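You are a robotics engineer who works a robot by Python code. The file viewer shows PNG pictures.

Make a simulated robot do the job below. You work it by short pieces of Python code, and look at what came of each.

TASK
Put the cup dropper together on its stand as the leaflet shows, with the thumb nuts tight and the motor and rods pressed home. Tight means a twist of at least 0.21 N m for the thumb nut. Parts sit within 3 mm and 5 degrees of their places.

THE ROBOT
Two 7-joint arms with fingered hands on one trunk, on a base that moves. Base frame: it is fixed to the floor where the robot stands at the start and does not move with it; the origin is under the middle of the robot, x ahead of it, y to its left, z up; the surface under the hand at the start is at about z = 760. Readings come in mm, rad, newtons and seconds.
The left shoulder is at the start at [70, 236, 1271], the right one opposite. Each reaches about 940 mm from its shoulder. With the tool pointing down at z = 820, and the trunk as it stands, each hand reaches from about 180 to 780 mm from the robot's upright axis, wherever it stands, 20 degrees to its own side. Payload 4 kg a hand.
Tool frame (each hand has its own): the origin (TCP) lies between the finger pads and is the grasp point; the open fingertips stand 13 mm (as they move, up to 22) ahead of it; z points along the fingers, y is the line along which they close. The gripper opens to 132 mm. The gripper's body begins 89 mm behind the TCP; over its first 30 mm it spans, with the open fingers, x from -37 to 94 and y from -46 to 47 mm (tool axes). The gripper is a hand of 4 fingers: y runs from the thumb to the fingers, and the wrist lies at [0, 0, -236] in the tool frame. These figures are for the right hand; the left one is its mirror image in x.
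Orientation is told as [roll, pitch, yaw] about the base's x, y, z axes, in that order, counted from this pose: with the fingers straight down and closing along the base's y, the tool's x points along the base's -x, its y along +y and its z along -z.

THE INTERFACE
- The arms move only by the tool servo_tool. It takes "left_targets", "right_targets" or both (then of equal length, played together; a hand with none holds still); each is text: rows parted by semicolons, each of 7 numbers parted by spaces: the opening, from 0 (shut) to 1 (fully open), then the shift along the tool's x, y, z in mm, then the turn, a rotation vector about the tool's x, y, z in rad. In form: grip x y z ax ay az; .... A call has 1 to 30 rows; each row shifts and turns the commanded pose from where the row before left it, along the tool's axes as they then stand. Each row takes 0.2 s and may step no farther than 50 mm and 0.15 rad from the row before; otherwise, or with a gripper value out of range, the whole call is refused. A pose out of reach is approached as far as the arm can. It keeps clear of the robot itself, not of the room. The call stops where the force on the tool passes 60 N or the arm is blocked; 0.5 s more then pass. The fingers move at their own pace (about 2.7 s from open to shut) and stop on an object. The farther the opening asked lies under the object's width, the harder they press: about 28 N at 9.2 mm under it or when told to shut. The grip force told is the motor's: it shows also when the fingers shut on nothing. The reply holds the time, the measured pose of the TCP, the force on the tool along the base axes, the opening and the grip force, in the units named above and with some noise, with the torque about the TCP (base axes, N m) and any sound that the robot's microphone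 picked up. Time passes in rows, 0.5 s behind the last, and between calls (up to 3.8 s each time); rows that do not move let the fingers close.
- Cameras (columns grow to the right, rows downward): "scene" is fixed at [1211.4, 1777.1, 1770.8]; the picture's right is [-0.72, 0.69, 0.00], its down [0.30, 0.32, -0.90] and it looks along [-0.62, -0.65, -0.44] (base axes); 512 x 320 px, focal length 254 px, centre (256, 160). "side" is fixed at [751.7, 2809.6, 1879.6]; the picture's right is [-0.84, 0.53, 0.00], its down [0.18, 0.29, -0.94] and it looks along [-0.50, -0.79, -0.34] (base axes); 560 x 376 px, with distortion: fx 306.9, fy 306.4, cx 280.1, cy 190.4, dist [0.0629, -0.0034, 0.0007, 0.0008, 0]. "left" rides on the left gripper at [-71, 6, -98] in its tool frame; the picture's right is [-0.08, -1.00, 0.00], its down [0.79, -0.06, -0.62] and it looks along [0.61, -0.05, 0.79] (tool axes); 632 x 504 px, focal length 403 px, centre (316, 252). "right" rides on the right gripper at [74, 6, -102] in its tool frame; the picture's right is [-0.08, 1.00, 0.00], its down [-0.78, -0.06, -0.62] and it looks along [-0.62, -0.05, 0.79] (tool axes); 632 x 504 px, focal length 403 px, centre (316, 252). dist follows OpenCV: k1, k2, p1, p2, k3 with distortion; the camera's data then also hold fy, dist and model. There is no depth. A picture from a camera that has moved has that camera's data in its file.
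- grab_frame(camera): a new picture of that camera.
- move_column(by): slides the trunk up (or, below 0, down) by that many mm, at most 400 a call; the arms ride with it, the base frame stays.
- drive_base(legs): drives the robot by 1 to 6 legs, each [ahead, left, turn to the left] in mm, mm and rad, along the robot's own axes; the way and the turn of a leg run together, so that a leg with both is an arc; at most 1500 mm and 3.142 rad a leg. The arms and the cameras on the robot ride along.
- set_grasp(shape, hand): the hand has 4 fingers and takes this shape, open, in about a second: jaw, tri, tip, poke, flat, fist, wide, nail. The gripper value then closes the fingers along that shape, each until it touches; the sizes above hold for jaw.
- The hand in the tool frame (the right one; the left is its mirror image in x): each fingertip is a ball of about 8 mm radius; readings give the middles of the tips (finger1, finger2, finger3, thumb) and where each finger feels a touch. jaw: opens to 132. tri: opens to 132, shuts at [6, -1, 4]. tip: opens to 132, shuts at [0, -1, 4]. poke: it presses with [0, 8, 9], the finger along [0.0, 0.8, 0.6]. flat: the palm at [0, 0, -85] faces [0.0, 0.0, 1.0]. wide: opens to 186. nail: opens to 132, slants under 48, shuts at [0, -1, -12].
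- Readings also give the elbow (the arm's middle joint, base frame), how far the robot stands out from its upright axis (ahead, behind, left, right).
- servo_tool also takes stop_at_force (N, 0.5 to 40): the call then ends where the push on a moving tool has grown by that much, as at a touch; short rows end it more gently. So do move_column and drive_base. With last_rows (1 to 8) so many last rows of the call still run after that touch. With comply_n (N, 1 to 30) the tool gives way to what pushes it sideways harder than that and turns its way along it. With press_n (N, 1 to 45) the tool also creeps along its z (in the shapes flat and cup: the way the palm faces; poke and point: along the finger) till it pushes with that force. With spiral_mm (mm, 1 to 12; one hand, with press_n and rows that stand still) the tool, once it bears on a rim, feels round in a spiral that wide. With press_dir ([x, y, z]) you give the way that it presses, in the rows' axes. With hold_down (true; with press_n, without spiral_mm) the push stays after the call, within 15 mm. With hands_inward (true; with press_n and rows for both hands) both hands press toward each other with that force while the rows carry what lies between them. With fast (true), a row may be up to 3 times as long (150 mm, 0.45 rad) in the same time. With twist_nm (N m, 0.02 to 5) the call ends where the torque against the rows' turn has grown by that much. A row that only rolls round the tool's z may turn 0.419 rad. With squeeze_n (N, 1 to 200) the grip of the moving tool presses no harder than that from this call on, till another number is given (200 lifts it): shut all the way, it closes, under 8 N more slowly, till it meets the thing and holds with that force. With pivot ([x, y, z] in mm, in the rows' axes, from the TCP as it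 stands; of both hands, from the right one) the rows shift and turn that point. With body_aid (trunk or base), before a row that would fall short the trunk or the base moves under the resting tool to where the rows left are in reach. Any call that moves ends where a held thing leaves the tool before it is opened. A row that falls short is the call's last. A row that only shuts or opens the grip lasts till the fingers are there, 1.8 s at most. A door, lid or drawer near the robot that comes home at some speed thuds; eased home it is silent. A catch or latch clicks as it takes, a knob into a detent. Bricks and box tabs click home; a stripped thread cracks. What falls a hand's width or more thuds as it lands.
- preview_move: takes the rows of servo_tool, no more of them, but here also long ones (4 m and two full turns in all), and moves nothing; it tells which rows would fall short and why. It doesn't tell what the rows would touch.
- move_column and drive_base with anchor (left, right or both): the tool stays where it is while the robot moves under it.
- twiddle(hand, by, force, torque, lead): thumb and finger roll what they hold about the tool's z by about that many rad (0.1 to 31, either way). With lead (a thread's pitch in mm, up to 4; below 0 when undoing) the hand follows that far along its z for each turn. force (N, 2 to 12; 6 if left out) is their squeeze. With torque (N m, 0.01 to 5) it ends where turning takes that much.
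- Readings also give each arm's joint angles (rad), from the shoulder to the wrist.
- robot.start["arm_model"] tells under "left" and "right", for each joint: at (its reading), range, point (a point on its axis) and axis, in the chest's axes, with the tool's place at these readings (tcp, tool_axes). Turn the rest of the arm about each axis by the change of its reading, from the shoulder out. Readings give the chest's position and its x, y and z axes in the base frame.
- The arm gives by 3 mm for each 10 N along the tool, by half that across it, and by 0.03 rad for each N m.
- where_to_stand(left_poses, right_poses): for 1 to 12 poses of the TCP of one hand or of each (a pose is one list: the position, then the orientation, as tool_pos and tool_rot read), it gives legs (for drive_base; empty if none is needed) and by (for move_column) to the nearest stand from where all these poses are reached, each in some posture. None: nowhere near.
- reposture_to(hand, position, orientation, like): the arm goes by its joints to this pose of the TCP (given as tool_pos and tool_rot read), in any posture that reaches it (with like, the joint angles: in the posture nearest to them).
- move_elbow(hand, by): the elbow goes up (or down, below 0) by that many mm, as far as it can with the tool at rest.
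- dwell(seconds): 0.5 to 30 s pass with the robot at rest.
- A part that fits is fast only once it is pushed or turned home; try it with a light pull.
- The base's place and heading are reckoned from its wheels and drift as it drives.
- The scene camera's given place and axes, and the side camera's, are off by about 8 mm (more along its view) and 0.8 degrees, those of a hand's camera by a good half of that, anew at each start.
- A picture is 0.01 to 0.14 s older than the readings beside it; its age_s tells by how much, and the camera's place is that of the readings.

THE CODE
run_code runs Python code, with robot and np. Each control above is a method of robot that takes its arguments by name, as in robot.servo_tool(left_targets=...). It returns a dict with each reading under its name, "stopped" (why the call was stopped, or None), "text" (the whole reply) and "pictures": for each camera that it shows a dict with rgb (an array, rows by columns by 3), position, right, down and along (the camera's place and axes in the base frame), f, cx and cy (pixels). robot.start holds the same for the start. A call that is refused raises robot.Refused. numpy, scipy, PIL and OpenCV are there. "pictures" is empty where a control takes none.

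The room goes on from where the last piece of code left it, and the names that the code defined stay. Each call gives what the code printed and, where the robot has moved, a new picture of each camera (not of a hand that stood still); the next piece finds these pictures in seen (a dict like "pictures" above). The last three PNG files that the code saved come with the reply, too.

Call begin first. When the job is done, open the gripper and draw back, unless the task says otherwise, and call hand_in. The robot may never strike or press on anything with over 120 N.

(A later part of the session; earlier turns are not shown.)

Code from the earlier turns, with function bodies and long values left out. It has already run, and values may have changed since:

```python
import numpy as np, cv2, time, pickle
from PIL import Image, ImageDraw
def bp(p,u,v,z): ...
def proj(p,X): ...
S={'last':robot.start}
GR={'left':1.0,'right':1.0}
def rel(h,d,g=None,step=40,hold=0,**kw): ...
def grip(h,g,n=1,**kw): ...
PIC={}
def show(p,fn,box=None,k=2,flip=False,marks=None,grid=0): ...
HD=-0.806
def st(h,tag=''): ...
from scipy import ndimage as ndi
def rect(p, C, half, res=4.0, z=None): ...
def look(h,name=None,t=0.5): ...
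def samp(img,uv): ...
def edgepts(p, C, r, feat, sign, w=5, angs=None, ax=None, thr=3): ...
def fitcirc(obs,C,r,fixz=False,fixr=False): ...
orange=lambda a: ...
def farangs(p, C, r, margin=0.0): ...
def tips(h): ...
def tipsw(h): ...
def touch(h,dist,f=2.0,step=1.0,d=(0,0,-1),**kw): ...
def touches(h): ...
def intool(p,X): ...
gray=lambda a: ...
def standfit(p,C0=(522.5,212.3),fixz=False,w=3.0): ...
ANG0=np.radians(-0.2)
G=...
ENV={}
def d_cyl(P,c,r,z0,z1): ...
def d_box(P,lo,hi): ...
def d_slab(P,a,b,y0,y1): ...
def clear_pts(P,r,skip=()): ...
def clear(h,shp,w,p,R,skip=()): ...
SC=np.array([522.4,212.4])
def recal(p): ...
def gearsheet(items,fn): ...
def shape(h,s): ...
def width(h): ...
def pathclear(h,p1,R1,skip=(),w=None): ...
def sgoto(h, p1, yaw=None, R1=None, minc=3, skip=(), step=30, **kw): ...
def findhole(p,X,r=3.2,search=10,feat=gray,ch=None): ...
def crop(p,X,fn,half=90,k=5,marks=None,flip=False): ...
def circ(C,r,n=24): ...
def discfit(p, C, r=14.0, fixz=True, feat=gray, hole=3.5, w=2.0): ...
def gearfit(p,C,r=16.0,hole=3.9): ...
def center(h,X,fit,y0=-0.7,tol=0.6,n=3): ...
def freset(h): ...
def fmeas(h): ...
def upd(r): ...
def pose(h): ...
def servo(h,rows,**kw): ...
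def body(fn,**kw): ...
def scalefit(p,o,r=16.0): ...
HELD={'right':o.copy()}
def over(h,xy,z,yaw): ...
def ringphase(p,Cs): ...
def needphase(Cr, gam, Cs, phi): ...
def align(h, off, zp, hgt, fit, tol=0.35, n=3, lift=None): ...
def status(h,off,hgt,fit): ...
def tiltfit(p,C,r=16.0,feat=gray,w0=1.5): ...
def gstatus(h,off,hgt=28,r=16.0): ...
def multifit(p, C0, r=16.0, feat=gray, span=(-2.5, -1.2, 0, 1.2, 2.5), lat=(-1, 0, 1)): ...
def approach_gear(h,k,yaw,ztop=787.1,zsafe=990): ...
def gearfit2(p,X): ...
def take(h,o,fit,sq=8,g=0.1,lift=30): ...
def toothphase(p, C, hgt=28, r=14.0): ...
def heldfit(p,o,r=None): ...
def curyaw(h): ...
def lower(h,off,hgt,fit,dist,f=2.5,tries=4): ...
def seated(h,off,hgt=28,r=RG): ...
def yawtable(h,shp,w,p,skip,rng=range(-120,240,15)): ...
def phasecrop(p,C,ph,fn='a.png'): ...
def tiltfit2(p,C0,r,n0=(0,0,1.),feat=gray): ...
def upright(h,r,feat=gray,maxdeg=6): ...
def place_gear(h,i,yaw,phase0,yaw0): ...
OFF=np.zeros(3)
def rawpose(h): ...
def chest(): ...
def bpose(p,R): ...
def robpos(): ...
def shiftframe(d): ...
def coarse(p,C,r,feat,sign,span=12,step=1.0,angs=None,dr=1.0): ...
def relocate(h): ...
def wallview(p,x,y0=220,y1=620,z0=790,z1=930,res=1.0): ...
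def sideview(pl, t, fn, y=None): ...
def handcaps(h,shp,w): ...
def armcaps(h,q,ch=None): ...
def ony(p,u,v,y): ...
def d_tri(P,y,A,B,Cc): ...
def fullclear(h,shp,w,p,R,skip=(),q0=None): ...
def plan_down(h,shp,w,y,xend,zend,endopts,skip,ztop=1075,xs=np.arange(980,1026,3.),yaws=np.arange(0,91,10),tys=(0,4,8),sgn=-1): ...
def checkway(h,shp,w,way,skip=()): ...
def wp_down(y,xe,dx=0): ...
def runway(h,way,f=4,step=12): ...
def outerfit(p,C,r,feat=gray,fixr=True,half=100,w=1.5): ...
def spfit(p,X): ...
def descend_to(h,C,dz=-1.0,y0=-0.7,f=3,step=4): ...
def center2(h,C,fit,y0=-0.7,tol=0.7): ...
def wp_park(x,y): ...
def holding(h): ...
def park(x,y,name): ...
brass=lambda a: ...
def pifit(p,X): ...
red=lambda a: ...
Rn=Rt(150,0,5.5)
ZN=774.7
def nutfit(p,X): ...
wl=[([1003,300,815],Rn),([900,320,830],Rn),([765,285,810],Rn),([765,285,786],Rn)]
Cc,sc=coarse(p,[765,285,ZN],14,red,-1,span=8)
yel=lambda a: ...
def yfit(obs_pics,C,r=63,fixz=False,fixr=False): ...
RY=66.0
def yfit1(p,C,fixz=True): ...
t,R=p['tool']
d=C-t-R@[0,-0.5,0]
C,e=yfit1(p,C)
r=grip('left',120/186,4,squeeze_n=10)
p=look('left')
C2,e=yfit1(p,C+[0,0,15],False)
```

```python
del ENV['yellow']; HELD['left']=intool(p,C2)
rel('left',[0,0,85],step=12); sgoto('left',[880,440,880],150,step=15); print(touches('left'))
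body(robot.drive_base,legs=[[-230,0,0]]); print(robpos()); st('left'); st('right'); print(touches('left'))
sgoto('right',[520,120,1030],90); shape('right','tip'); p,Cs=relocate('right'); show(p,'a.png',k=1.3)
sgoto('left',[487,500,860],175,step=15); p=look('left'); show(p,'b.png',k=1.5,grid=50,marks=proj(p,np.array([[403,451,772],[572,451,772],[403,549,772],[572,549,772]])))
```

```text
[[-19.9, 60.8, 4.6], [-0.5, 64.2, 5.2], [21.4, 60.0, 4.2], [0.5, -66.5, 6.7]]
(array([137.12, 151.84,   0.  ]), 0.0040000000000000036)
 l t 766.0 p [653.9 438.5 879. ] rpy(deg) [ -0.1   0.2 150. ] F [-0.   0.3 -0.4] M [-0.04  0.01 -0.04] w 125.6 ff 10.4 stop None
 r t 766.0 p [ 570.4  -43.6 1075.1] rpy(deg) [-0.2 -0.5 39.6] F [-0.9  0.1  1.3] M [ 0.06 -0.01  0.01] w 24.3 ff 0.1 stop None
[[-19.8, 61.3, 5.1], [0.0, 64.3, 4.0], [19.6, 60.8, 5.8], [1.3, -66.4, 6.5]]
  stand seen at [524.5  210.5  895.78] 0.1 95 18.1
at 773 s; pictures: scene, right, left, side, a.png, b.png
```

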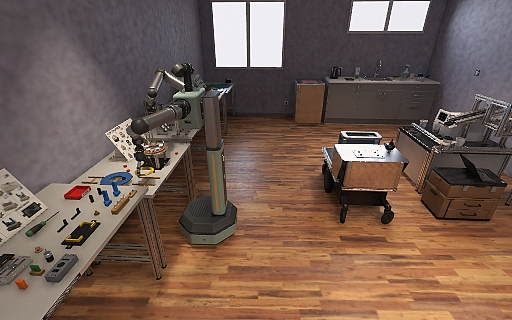

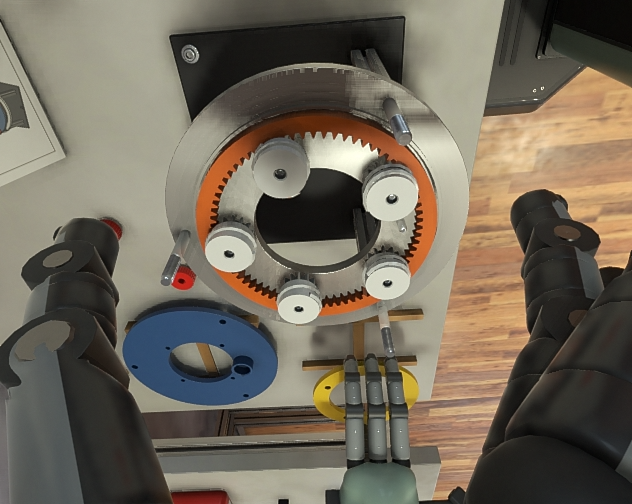

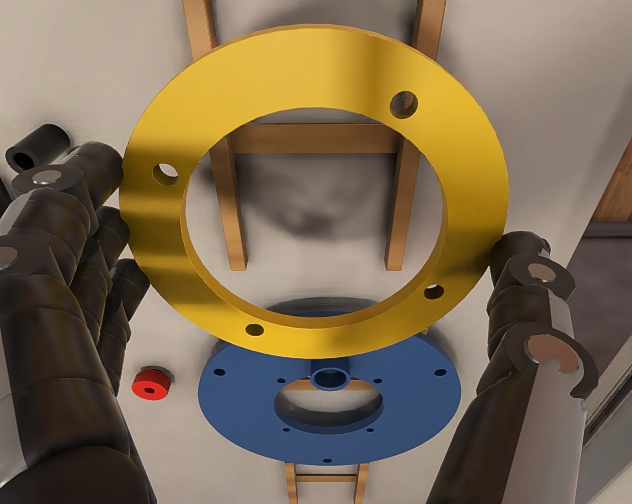

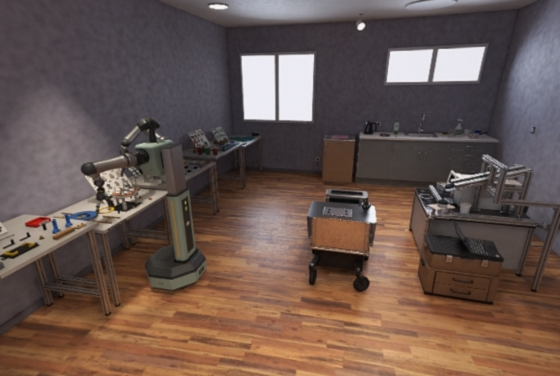

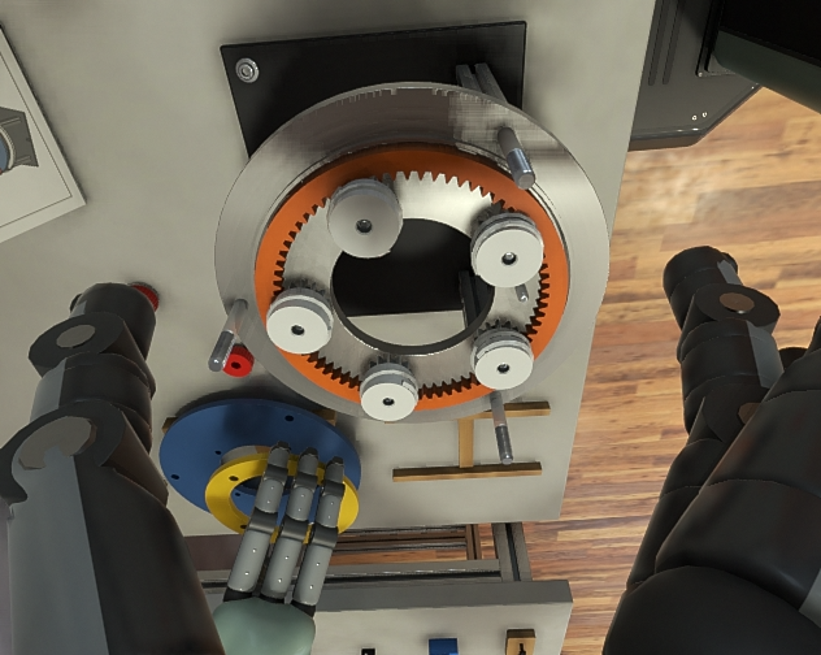

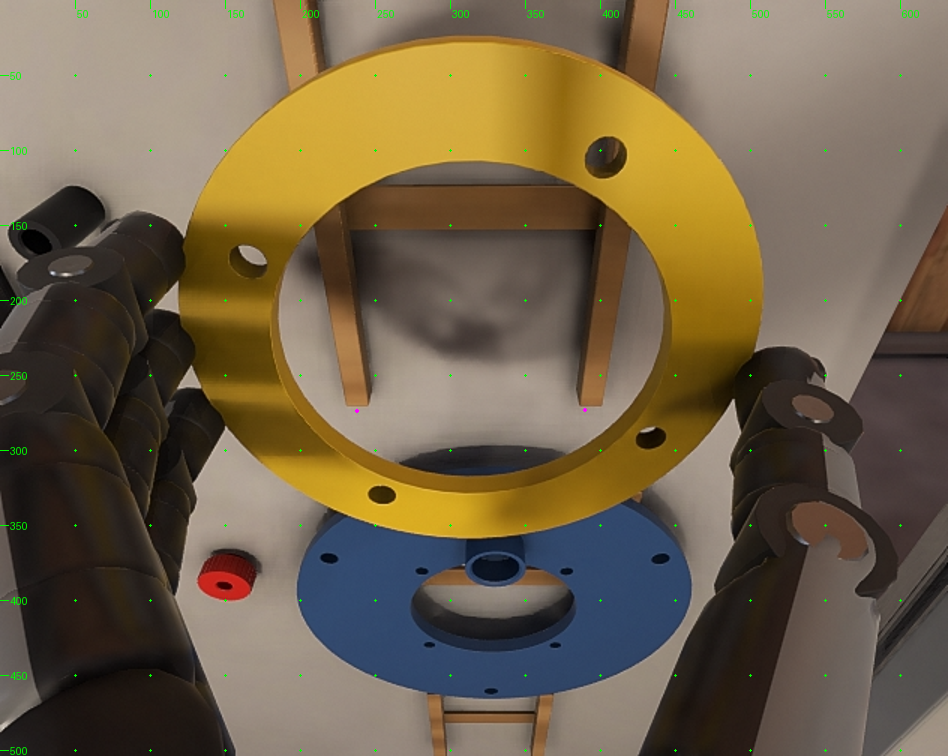

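```python
ENV['sp1']=(d_cyl,(484,361),8,760,788)
sgoto('left',[487,501,795],180,step=10); r=touch('left',18,f=2,step=0.8); st('left'); print(touches('left'))
servo('left',[[g/186,0,0,0,0,0,0] for g in(126,130,135,142,150,150)]); rel('left',[0,0,60],step=8)
p=look('left'); print(yfit1(p,[487,501,778],False)); G['yellow']=yfit1(p,[487,501,778],False)[0]; ENV['yellow']=(d_cyl,(487,501),66,760,779)
sgoto('left',[520,520,1030],120)
grip('right',28/132,2)
PP=np.array([60*np.cos(np.pi+ANG0),60*np.sin(np.pi+ANG0),0])
print('place',yawtable('right','tip+',26,[*(SC+PP[:2]),922],('ring','plate','legs')))
print('pick',yawtable('right','tip+',28,G['pinion']+[0,0,-1],('pinion','pinion_t','table')))
```

```text
STOP: stopped in row 2 (left hand): the held thing left the tool; the comman
 l t 776.1 p [489.9 500.3 794.3] rpy(deg) [  0.1   0.  179.6] F [0.1 0.9 0.2] M [ 0.04  0.02 -0.03] w 117.4 ff 10.1 stop stopped in row 2 (left hand): the held thing left the tool; the commanded pose is now the measured one
[None, None, None, [0.1, -60.5, 15.7]]
(array([489.04, 505.5 , 778.18]), np.float64(0.03))
place [(-120, -9), (-105, -9), (-90, 5), (-75, -9), (-60, -9), (-45, -9), (-30, -11), (-15, -12), (0, -10), (15, -11), (30, -11), (45, -7), (60, -1), (75, 4), (90, 10), (105, 4), (120, -1), (135, -7), (150, -11), (165, -11), (180, -10), (195, -12), (210, -11), (225, -9)]
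pick [(-120, 1), (-105, 1), (-90, -8), (-75, 1), (-60, -8), (-45, 9), (-30, 19), (-15, 6), (0, 5), (15, 4), (30, 7), (45, 22), (60, 45), (75, 45), (90, 40), (105, 38), (120, 41), (135, 48), (150, 55), (165, 60), (180, 44), (195, 22), (210, 2), (225, 9)]
at 793 s; pictures: scene, right, left, side
```

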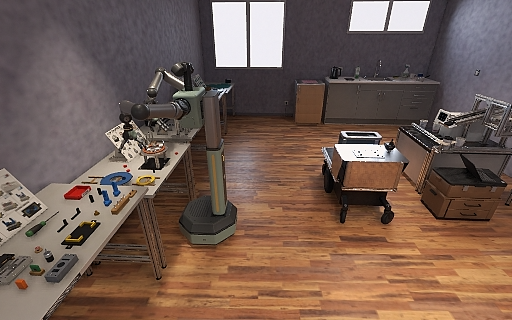

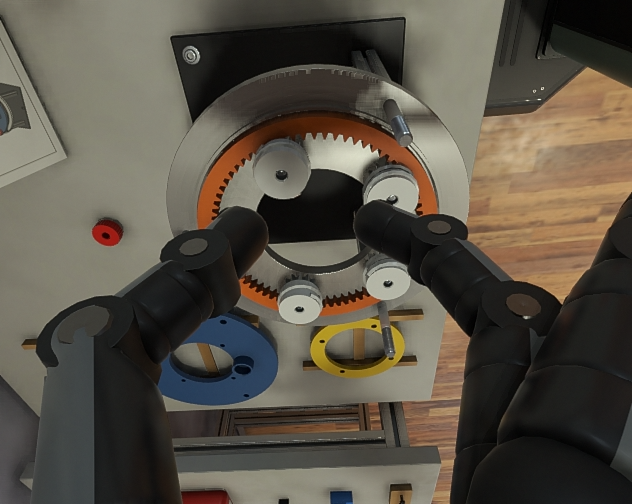

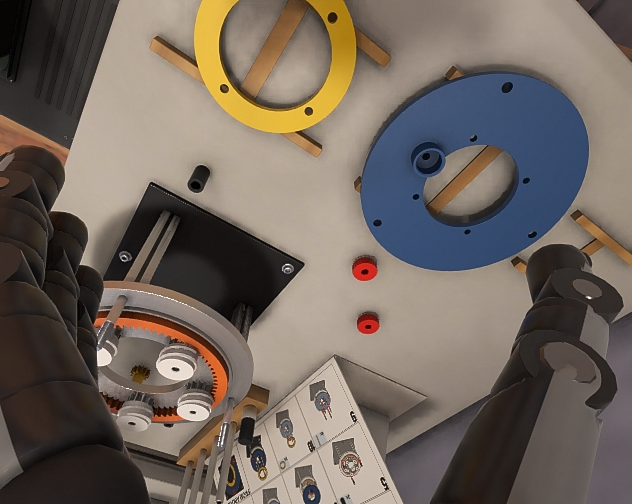

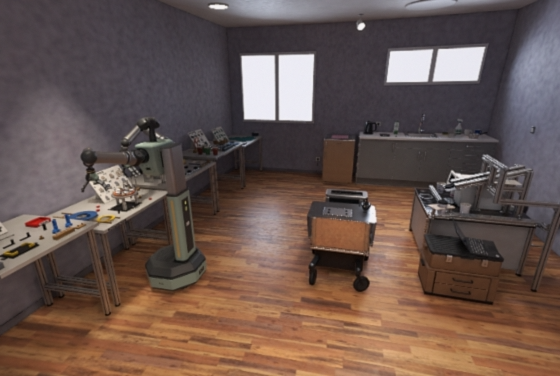

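```python
import inspect
st('left');st('right')
print(G)
print(list(ENV.keys()))
print(HELD,GR,OFF,HD)
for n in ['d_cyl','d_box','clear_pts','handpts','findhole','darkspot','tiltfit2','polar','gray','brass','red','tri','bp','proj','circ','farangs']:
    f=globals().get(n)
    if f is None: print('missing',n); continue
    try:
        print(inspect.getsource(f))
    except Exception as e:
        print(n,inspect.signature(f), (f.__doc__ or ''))
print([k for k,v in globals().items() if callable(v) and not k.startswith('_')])
```

```text
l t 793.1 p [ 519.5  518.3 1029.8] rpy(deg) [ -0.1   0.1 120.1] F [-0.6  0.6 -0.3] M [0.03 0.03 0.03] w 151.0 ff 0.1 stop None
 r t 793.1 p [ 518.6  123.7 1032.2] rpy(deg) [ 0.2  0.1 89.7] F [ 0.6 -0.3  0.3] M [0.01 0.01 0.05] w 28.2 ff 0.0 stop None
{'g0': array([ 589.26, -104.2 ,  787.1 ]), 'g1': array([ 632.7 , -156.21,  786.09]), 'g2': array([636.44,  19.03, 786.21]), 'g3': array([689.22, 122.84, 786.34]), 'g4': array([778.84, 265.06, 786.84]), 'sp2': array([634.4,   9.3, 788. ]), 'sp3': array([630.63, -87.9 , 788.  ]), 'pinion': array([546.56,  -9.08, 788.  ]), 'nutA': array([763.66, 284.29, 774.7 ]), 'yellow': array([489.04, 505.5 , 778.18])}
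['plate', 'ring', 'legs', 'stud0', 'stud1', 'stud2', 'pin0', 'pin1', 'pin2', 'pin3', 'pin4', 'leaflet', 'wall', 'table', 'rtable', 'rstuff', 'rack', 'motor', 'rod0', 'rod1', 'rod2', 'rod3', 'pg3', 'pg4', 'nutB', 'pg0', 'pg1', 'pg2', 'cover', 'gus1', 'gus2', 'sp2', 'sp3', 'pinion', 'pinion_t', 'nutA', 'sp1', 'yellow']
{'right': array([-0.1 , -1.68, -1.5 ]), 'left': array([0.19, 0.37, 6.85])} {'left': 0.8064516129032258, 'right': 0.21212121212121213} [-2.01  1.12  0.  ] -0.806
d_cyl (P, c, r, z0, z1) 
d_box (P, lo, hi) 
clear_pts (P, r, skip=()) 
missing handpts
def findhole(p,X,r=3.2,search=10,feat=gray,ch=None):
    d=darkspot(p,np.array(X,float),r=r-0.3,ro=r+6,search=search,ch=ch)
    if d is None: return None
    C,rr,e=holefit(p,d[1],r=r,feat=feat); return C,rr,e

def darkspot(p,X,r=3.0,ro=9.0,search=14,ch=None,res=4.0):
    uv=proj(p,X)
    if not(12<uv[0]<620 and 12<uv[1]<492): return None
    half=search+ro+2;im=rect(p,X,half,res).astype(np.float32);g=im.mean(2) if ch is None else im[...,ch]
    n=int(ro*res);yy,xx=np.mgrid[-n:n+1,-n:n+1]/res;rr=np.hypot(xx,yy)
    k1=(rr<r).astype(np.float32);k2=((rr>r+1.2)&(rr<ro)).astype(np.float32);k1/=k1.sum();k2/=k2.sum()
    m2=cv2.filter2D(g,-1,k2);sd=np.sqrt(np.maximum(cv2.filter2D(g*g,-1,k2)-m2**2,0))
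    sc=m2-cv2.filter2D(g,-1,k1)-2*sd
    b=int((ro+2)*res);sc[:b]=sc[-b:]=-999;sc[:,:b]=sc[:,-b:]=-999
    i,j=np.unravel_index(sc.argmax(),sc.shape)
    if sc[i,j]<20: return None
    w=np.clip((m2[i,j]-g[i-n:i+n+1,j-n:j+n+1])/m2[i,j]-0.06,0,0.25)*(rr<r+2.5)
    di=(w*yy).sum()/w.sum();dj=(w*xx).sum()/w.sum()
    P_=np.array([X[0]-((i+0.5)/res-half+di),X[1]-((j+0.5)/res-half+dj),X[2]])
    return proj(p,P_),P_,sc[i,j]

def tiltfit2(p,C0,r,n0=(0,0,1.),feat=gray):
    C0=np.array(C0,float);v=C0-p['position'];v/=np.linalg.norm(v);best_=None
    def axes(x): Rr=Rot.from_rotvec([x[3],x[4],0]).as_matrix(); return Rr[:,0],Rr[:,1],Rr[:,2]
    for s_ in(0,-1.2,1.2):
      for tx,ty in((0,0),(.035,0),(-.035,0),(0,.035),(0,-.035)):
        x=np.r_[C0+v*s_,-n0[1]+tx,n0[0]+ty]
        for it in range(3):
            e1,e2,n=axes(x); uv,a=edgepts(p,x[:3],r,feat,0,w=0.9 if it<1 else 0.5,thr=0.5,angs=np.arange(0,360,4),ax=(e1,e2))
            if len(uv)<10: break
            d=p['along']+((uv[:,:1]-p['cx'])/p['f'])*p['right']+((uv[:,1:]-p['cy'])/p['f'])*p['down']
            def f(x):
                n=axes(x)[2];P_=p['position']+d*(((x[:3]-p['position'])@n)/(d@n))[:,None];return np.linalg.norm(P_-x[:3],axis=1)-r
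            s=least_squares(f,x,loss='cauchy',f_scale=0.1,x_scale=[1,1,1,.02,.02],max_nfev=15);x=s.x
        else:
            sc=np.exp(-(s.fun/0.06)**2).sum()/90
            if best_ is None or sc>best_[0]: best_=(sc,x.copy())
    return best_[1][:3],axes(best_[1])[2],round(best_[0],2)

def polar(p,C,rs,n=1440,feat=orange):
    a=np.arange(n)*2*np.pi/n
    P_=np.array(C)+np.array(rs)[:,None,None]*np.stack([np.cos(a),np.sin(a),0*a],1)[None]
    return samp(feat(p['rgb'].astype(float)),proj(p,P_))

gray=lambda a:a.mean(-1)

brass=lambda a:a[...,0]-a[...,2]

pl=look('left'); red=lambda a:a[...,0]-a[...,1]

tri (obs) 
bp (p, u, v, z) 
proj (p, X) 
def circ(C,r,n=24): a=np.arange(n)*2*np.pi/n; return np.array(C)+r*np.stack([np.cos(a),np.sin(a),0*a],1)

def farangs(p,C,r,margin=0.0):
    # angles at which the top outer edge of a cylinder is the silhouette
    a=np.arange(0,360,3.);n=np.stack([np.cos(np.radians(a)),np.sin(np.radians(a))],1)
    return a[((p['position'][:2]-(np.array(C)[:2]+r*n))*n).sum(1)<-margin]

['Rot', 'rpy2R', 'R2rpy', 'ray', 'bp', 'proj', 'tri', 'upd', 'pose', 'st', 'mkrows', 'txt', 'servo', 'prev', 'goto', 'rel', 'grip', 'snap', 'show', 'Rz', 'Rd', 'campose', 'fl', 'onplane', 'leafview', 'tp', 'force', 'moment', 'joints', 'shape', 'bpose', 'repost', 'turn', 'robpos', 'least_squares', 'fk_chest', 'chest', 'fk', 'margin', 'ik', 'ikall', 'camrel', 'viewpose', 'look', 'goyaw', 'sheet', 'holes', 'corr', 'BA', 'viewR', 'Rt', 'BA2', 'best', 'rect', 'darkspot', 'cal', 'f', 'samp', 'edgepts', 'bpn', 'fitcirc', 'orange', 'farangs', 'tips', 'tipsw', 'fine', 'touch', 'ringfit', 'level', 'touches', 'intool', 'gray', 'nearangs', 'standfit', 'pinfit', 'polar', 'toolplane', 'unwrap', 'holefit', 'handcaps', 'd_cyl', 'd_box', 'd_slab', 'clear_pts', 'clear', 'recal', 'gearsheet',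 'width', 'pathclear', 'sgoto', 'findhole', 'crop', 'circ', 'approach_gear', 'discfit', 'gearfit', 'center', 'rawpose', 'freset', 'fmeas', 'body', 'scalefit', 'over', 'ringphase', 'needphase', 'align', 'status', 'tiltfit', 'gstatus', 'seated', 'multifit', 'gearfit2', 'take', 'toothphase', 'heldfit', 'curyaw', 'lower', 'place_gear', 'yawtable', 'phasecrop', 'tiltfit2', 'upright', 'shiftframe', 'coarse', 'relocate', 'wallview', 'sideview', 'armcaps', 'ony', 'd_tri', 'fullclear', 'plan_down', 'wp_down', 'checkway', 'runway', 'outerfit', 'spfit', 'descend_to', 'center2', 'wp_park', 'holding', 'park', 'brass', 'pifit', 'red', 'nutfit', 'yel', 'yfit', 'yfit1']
at 793 s; pictures: none, as the robot has not moved
```

```python
h='right'
print(yawtable(h,'tip',28,G['pinion']+[0,0,-1],('pinion','pinion_t','table'),range(45,150,15)))
sgoto(h,[546.6,-9,1000],90,step=30)
sgoto(h,[546.6,-9,830],90,step=20)
p=look(h,'pin1'); show(p,'a.png',k=2,marks=proj(p,circ(G['pinion'],8,12)))
C,e=pifit(p,G['pinion']); print(C,e)
crop(p,C,'b.png',half=70,k=6,marks=circ(C,8,12))
```

```text
[(45, 22), (60, 45), (75, 45), (90, 40), (105, 38), (120, 41), (135, 48)]
[545.56  -9.42 788.  ] 0.14
at 798 s; pictures: scene, right, side, a.png, b.png
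```

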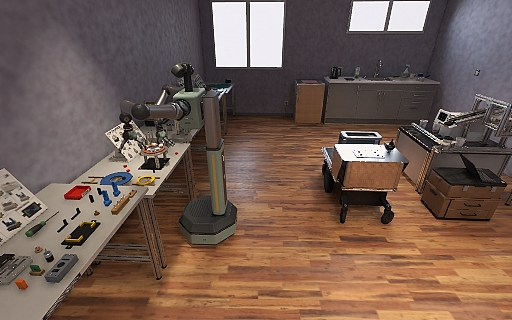

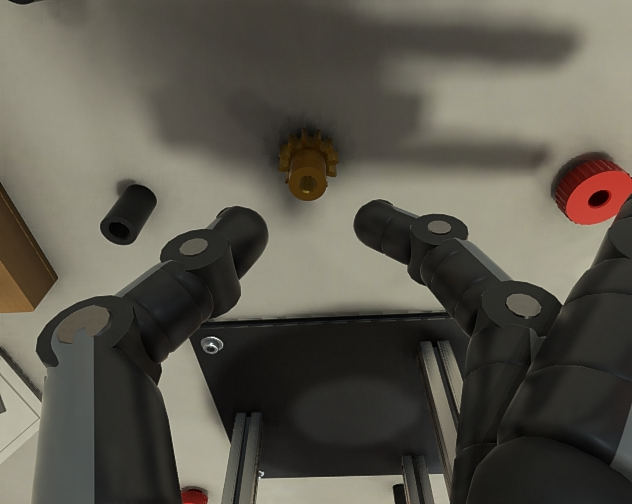

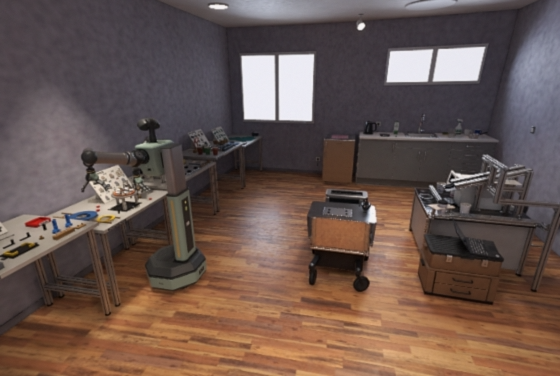

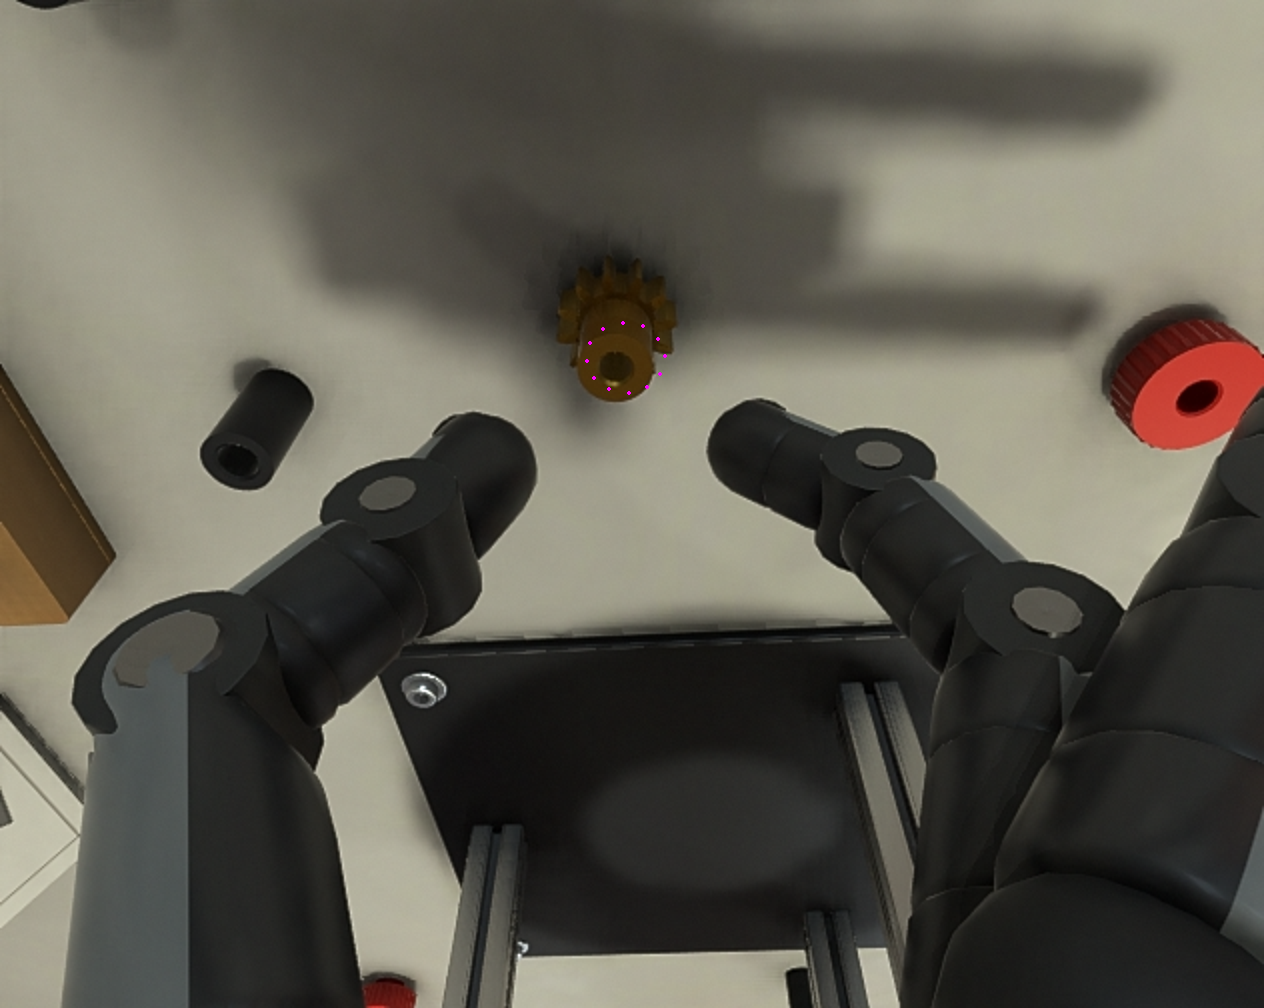

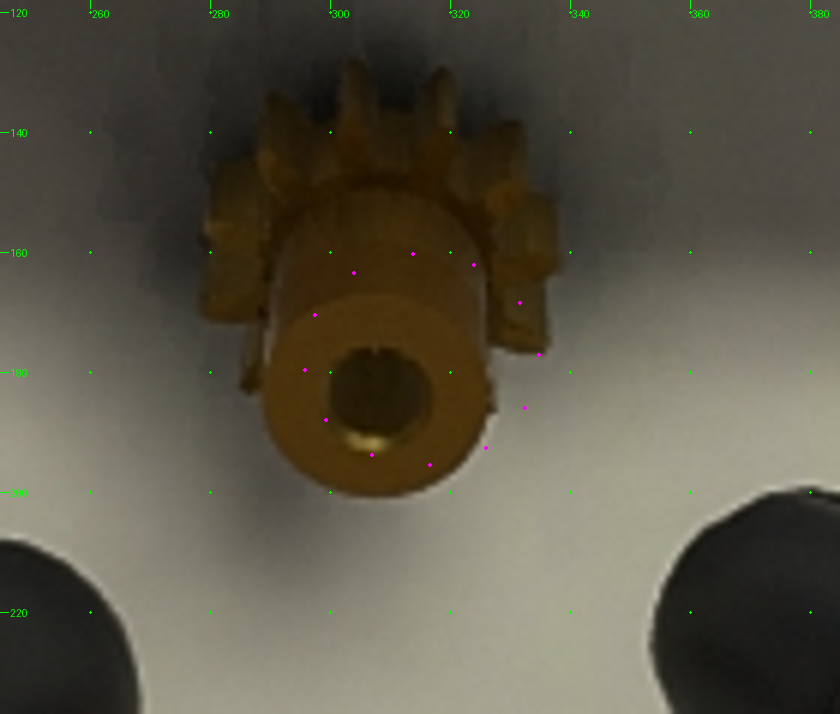

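```python
C=bp(p,308.2,183.7,788); C,e=pifit(p,C); print(C,e, outerfit(p,C,8.0,feat=brass,fixr=False,half=70))
G['pinion']=C.copy()
ims=[]
for z in (769.7,):
    im=rect(p,np.array([C[0],C[1],z]),22,res=20); im=np.clip(im.astype(float)*2.2,0,255).astype(np.uint8)
    im=Image.fromarray(im); d=ImageDraw.Draw(im)
    for a in range(0,360,10):
        x,y=np.cos(np.radians(a)),np.sin(np.radians(a))
        d.line([(440-y*20*14,440-x*20*14),(440-y*20*16,440-x*20*16)],fill=(0,0,255)); d.text((440-y*20*17-8,440-x*20*17-5),str(a),fill=(0,0,255))
    im.save('a.png')
```

```text
[549.    -7.12 788.  ] 0.01 (array([549.06,  -6.77, 788.  ]), np.float64(7.900393929401386), np.float64(7.695082551695265e-05))
at 798 s; pictures: a.png
```

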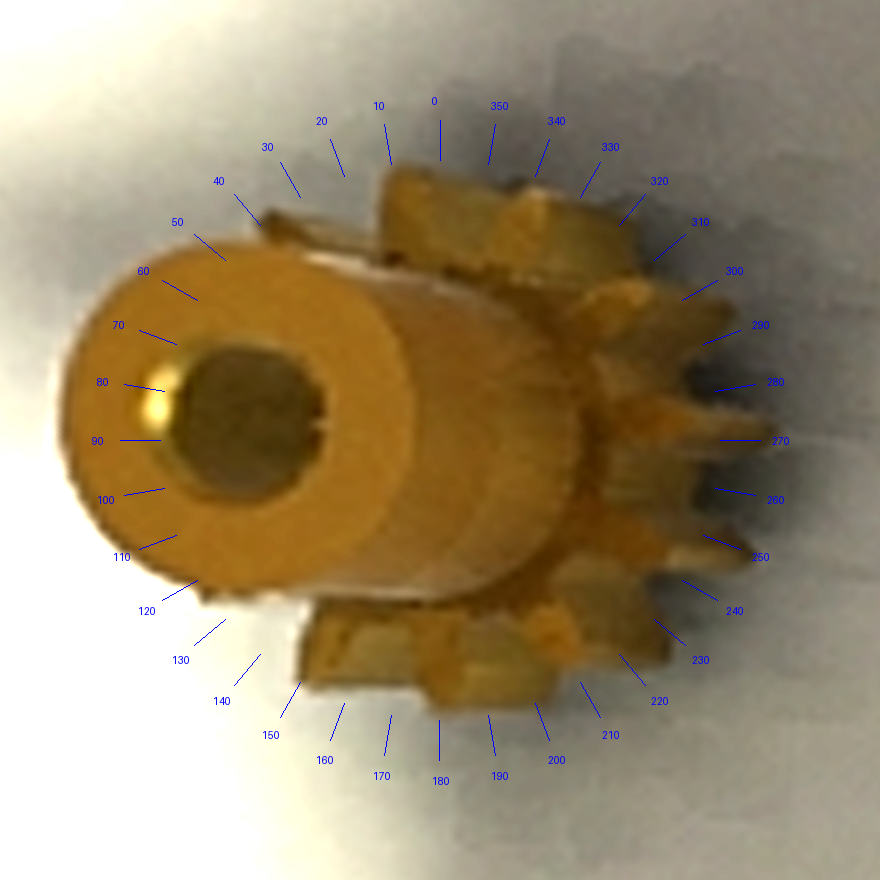

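```python
sgoto(h,[C[0],C[1],806],96.5,step=10,skip=('pinion','pinion_t'))
p,C=center2(h,C,pifit)
r=descend_to(h,C,dz=-1.5); st(h)
p=look(h,'pin2'); C2,e=pifit(p,C); print(C2,e,intool(p,C2)); crop(p,C2,'a.png',half=120,k=4,marks=circ(C2,8,12))
```

```text
off [ 0.39  1.57 -0.  ] 0.02 top-TCP -18.0
  off [-0.82  0.52  0.  ] 0.0 top-TCP -17.7
  off [ 0.33 -0.41 -0.  ] 0.01 top-TCP -17.5
 r t 803.4 p [547.7  -7.4 786.5] rpy(deg) [ 0.1 -0.1 96.5] F [-1.3  0.8  0.2] M [ 0.02 -0.01 -0.01] w 28.2 ff 0.0 stop None
[547.63  -8.68 788.  ] 0.03 [ 1.3   0.27 -1.5 ]
at 804 s; pictures: scene, right, side, a.png
```

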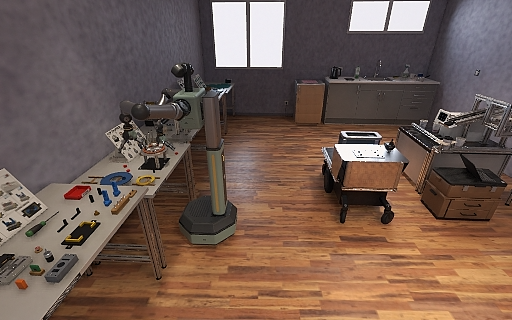

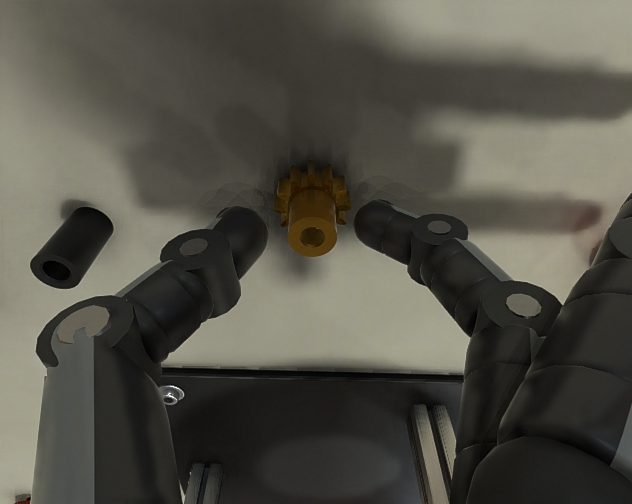

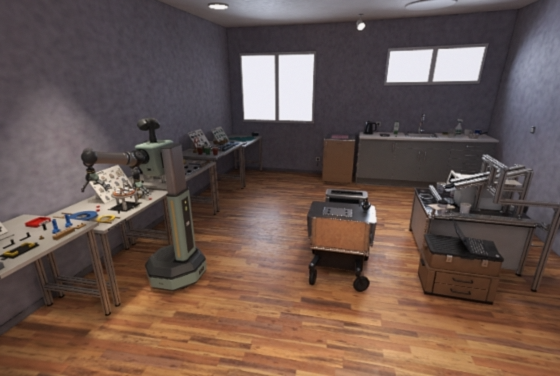

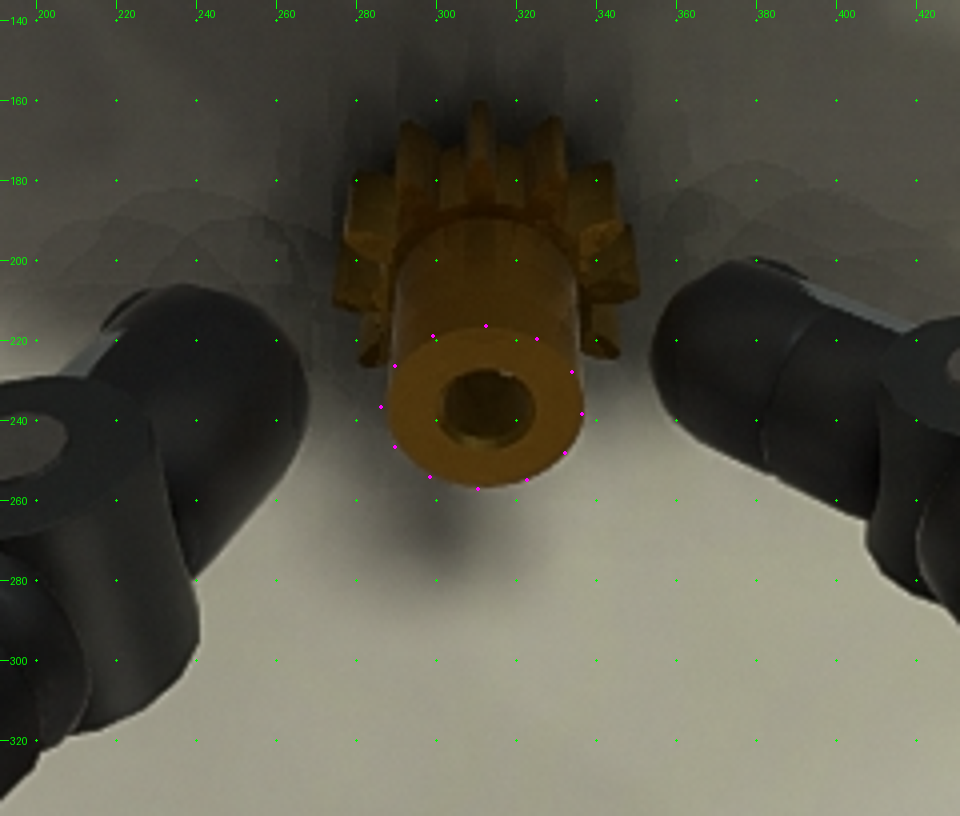

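```python
for f_ in (brass,gray):
    print(outerfit(p,C2,7.8,feat=f_,fixr=False,half=180,w=1.0), multifit(p,C2,8.0,feat=f_,span=(-1,0,1.5,3,4.5)))
uv,a=edgepts(p,C2,3.7,brass,1,w=1.0,thr=1); print(fitcirc([(p,uv)],C2,3.7,fixz=True))
print(tips(h))
C3,_=multifit(p,C2,8.0,feat=brass,span=(-1,0,1.5,3,4.5)); print(intool(p,C3)); crop(p,C3,'a.png',half=50,k=9,marks=circ(C3,8,24))
```

```text
(array([547.38,  -8.72, 788.  ]), np.float64(7.8144031030917835), np.float64(0.01716124086529014)) (array([547.38,  -7.13, 785.85]), np.float64(1.0))
(array([547.35,  -8.7 , 788.  ]), np.float64(7.877121780618298), np.float64(0.051487377014344915)) (array([547.33,  -7.58, 786.52]), np.float64(0.86))
(array([547.32,  -8.75, 788.  ]), np.float64(3.7548459362241204), np.float64(0.10968306493725644))
[[ 23.5 100.6 -11.1]
 [ -0.7  22.1   4.8]
 [-22.1 103.  -13.2]
 [ -1.  -24.4   4.3]]
[-0.27  0.33  0.65]
at 804 s; pictures: a.png
```

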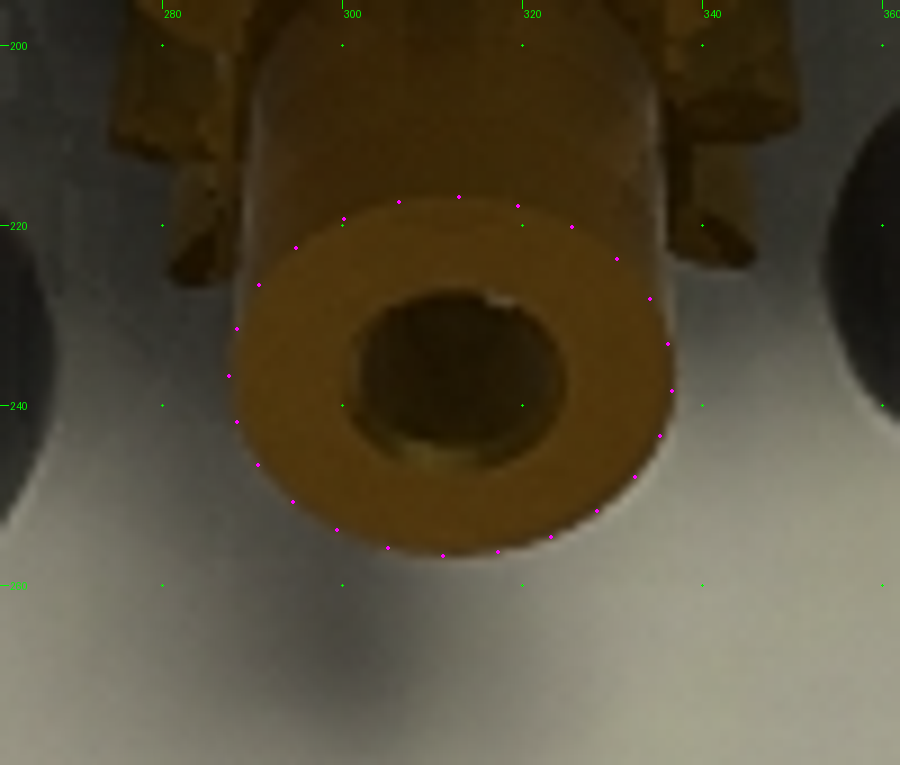

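```python
rel(h,[0.8,0,-1.2],hold=1)
def pifit3(p,C): return multifit(p,C,8.0,feat=brass,span=(-2,-1,0,1,2),lat=(-1,0,1))
p,C=take(h,np.array([0,-0.7,-1.0]),pifit3,sq=7,g=0.04,lift=30)
print(touches(h),tips(h)); st(h)
crop(p,C,'a.png',half=70,k=6,marks=np.vstack([circ(C,8,12),circ(C-[0,0,28],14,24)]))
```

```text
w 14.8 6.9 [None, [-1.2, 7.6, 2.4], None, [0.2, -7.7, 2.9]]
  held [-1.53 -0.27  0.33] 0.72 w 14.8
[None, [-1.1, 8.2, 4.4], None, [0.3, -8.2, 2.7]] [[ 23.2  78.4   3.2]
 [ -0.4  13.    3.9]
 [-23.5  76.5   3.8]
 [ -0.5 -15.2   3.1]]
 r t 808.4 p [549.   -7.5 815.7] rpy(deg) [ 0.1  0.  96.8] F [ 0.4  0.  -1.1] M [-0.02  0.02  0.01] w 14.8 ff 7.1 stop None
at 808 s; pictures: scene, right, side, a.png
```

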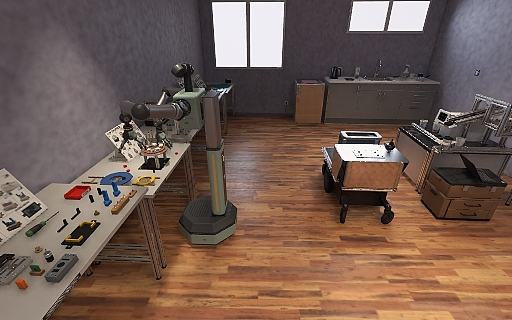

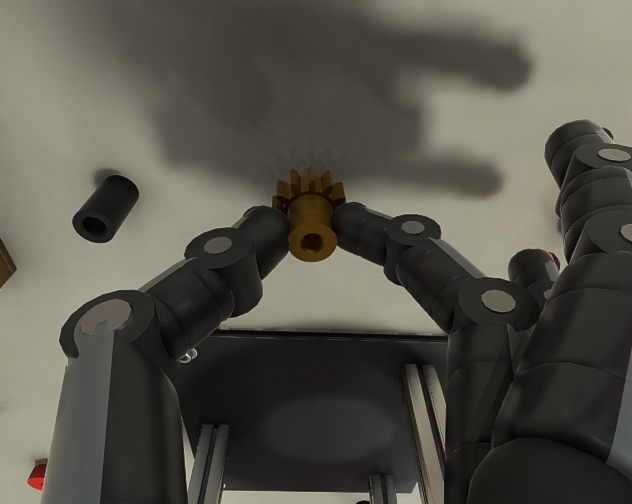

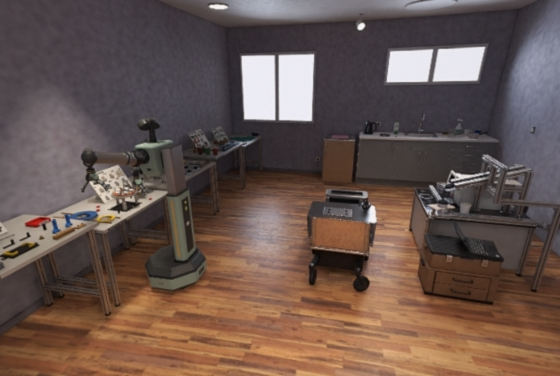

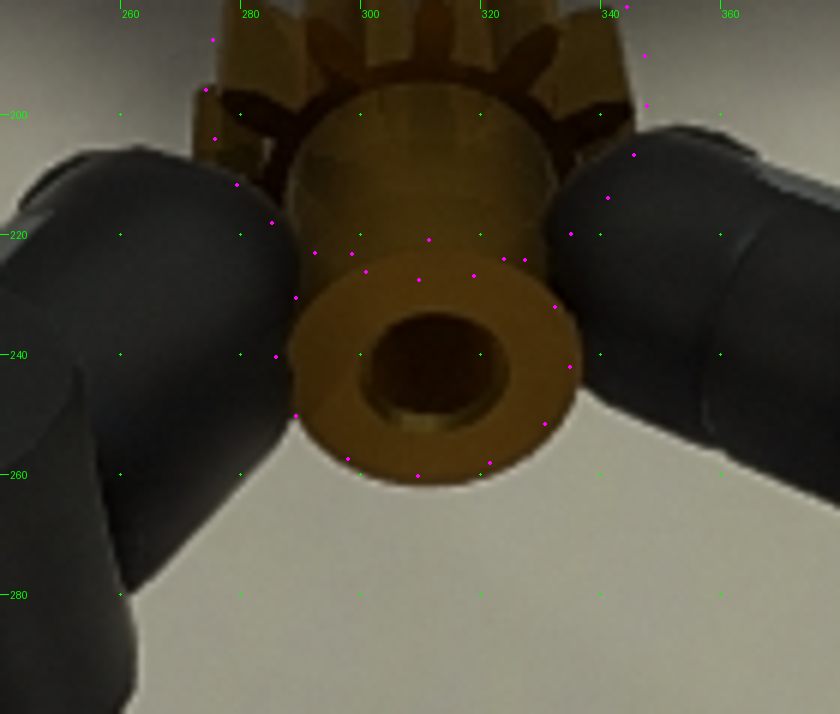

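```python
def rimfit(p,C,r,feat,z=None,angs=np.arange(0,360,5),sign=0,ws=(1.2,0.7,0.5),fixr=True):
    C=np.array(C,float)
    for w in ws:
        uv,a=edgepts(p,C,r,feat,sign,w=w,thr=1.0,angs=angs)
        C,rr,e=fitcirc([(p,uv)],C,r,fixz=True,fixr=fixr)
    return C,rr,e,len(uv)
def onray(p,X,xt):
    # the point on the line of sight through X whose tool x is xt
    t,R=p['tool'];c=R.T@(p['position']-t);x=R.T@(np.array(X)-t);s=(xt-c[0])/(x[0]-c[0]);return t+R@(c+s*(x-c))
C=bp(p,312.4,242.3,C[2]); print(rimfit(p,C,8,brass,sign=-1,fixr=False),intool(p,C))
C=onray(p,C,-0.4); C,rr,e,n=rimfit(p,C,7.9,brass,sign=-1,fixr=False); print(C,rr,e,n,intool(p,C))
crop(p,C-[0,0,12],'a.png',half=70,k=6,marks=np.vstack([circ(C,8,12),circ(C-[0,0,28],14,24),circ(C-[0,0,18],8,24)]))
HELD[h]=intool(p,C); PIC['pinheld']=p
im=rect(p,np.array([C[0],C[1],C[2]-18]),22,res=20); im=np.clip(im.astype(float)*2.5,0,255).astype(np.uint8)
im=Image.fromarray(im); d=ImageDraw.Draw(im)
for a in range(0,360,10):
    x,y=np.cos(np.radians(a)),np.sin(np.radians(a))
    d.line([(440-y*20*14,440-x*20*14),(440-y*20*16,440-x*20*16)],fill=(0,0,255)); d.text((440-y*20*17-8,440-x*20*17-5),str(a),fill=(0,0,255))
im.save('b.png'); print(curyaw(h))
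```

```text
(array([548.51,  -5.43, 815.34]), np.float64(8.00126572760851), np.float64(0.0004221810260149894), 72) [-1.97  0.3   0.33]
[548.57  -7.02 817.45] 7.901249876677759 0.0004167323568169401 72 [-0.55  0.38 -1.77]
96.77257159759604
at 808 s; pictures: a.png, b.png
```

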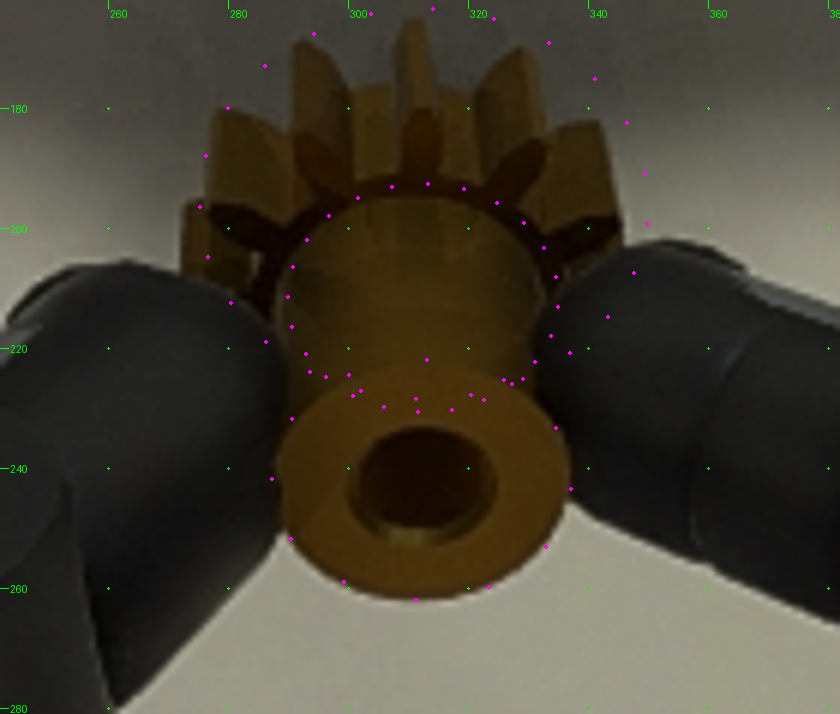

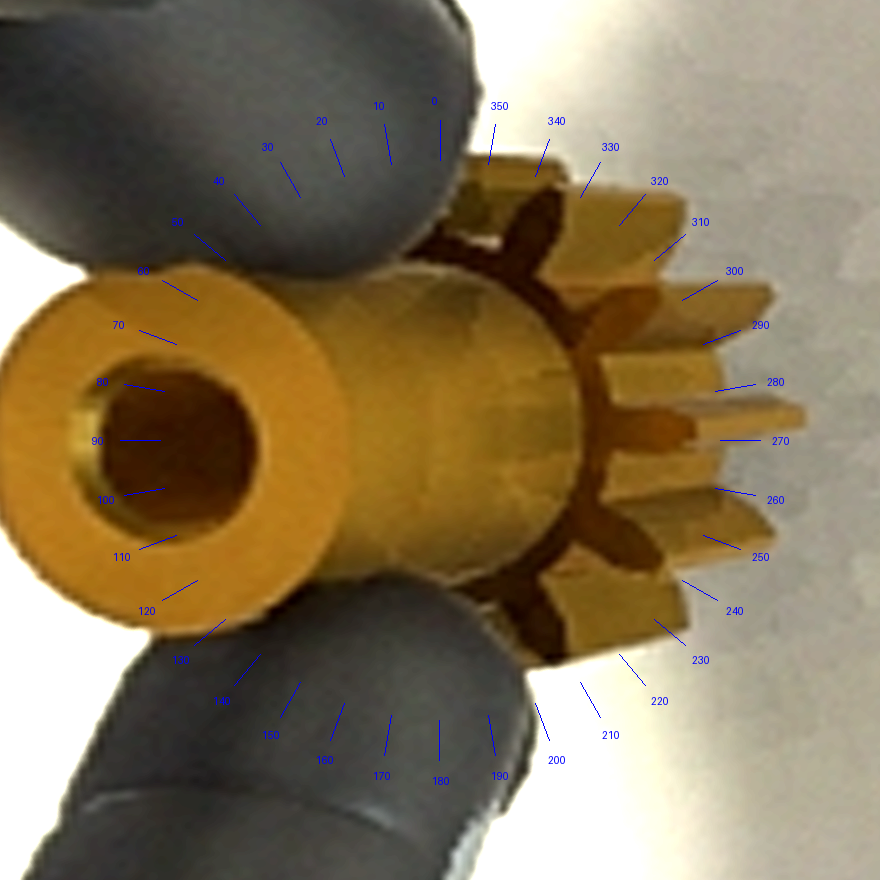

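```python
def edgepts(p,C,r,feat,sign,w=5,angs=None,ax=None,thr=3,sig=3):
    angs=np.radians(np.arange(0,360,3.)) if angs is None else np.radians(np.asarray(angs,float))
    img=feat(p['rgb'].astype(float));pad=12;n=int(round(w*10));rr=r+np.arange(-n-pad,n+pad+1)*0.1
    e1,e2=(np.array([1.,0,0]),np.array([0,1.,0])) if ax is None else ax
    D=(np.cos(angs)[:,None]*e1+np.sin(angs)[:,None]*e2)
    P_=np.array(C)+rr[None,:,None]*D[:,None,:]
    uv=proj(p,P_);s=samp(img,uv);g=ndi.gaussian_filter1d(s,sig,axis=1,order=1,mode='nearest')*10
    g=np.abs(g) if sign==0 else g*sign
    j=g[:,pad:-pad].argmax(1)+pad;i=np.arange(len(j))
    a,b,c=g[i,j-1],g[i,j],g[i,j+1];den=a-2*b+c;dj=np.where(den<-1e-9,0.5*(a-c)/np.where(den<-1e-9,den,-1),0).clip(-.5,.5)
    o=proj(p,np.array(C)+(rr[j]+0.1*dj)[:,None]*D)
    ok=(j>pad)&(j<len(rr)-pad-1)&(b>thr)&(o[:,0]>2)&(o[:,0]<630)&(o[:,1]>2)&(o[:,1]<502)
    return o[ok],np.degrees(angs[ok])
def near(p,C,half): return np.degrees(np.arctan2(*(p['position']-C)[1::-1]))+np.arange(-half,half+1,4)
for nm,C0 in (('pin2',np.array([547.35,-7.6,786.5])),('pinheld',C)):
    q=PIC[nm]; Ct,rr,e,n=rimfit(q,C0,8,brass,sign=-1,fixr=False,ws=(1.2,0.8)); print(nm,'top',Ct,rr,e,n,intool(q,Ct))
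    Cb=Ct-[0,0,17]
    for it in range(3):
        uv,a=edgepts(q,Cb,8,gray,-1,w=1.3 if it==0 else 0.7,thr=1,angs=near(q,Cb,70)); Cb,_,e=fitcirc([(q,uv)],Cb,rr,fixz=True,fixr=True)
    print('  base',Cb-Ct,e,len(uv), intool(q,Cb))
print(standfit(PIC[list(PIC.keys())[-4]]) if 0 else '')
```

```text
pin2 top [547.35  -7.67 786.5 ] 7.9396145621043095 0.058708173095300964 72 [0.26 0.43 0.  ]
  base [ -0.02   0.01 -17.  ] 0.046956452142268734 36 [ 0.23  0.42 17.  ]
pinheld top [548.58  -7.03 817.45] 7.8359599523308265 0.1307903444278553 72 [-0.54  0.37 -1.77]
  base [  0.64   0.06 -17.  ] 0.06608435308532279 36 [-0.52 -0.28 15.23]
at 808 s; pictures: none, as the robot has not moved
```

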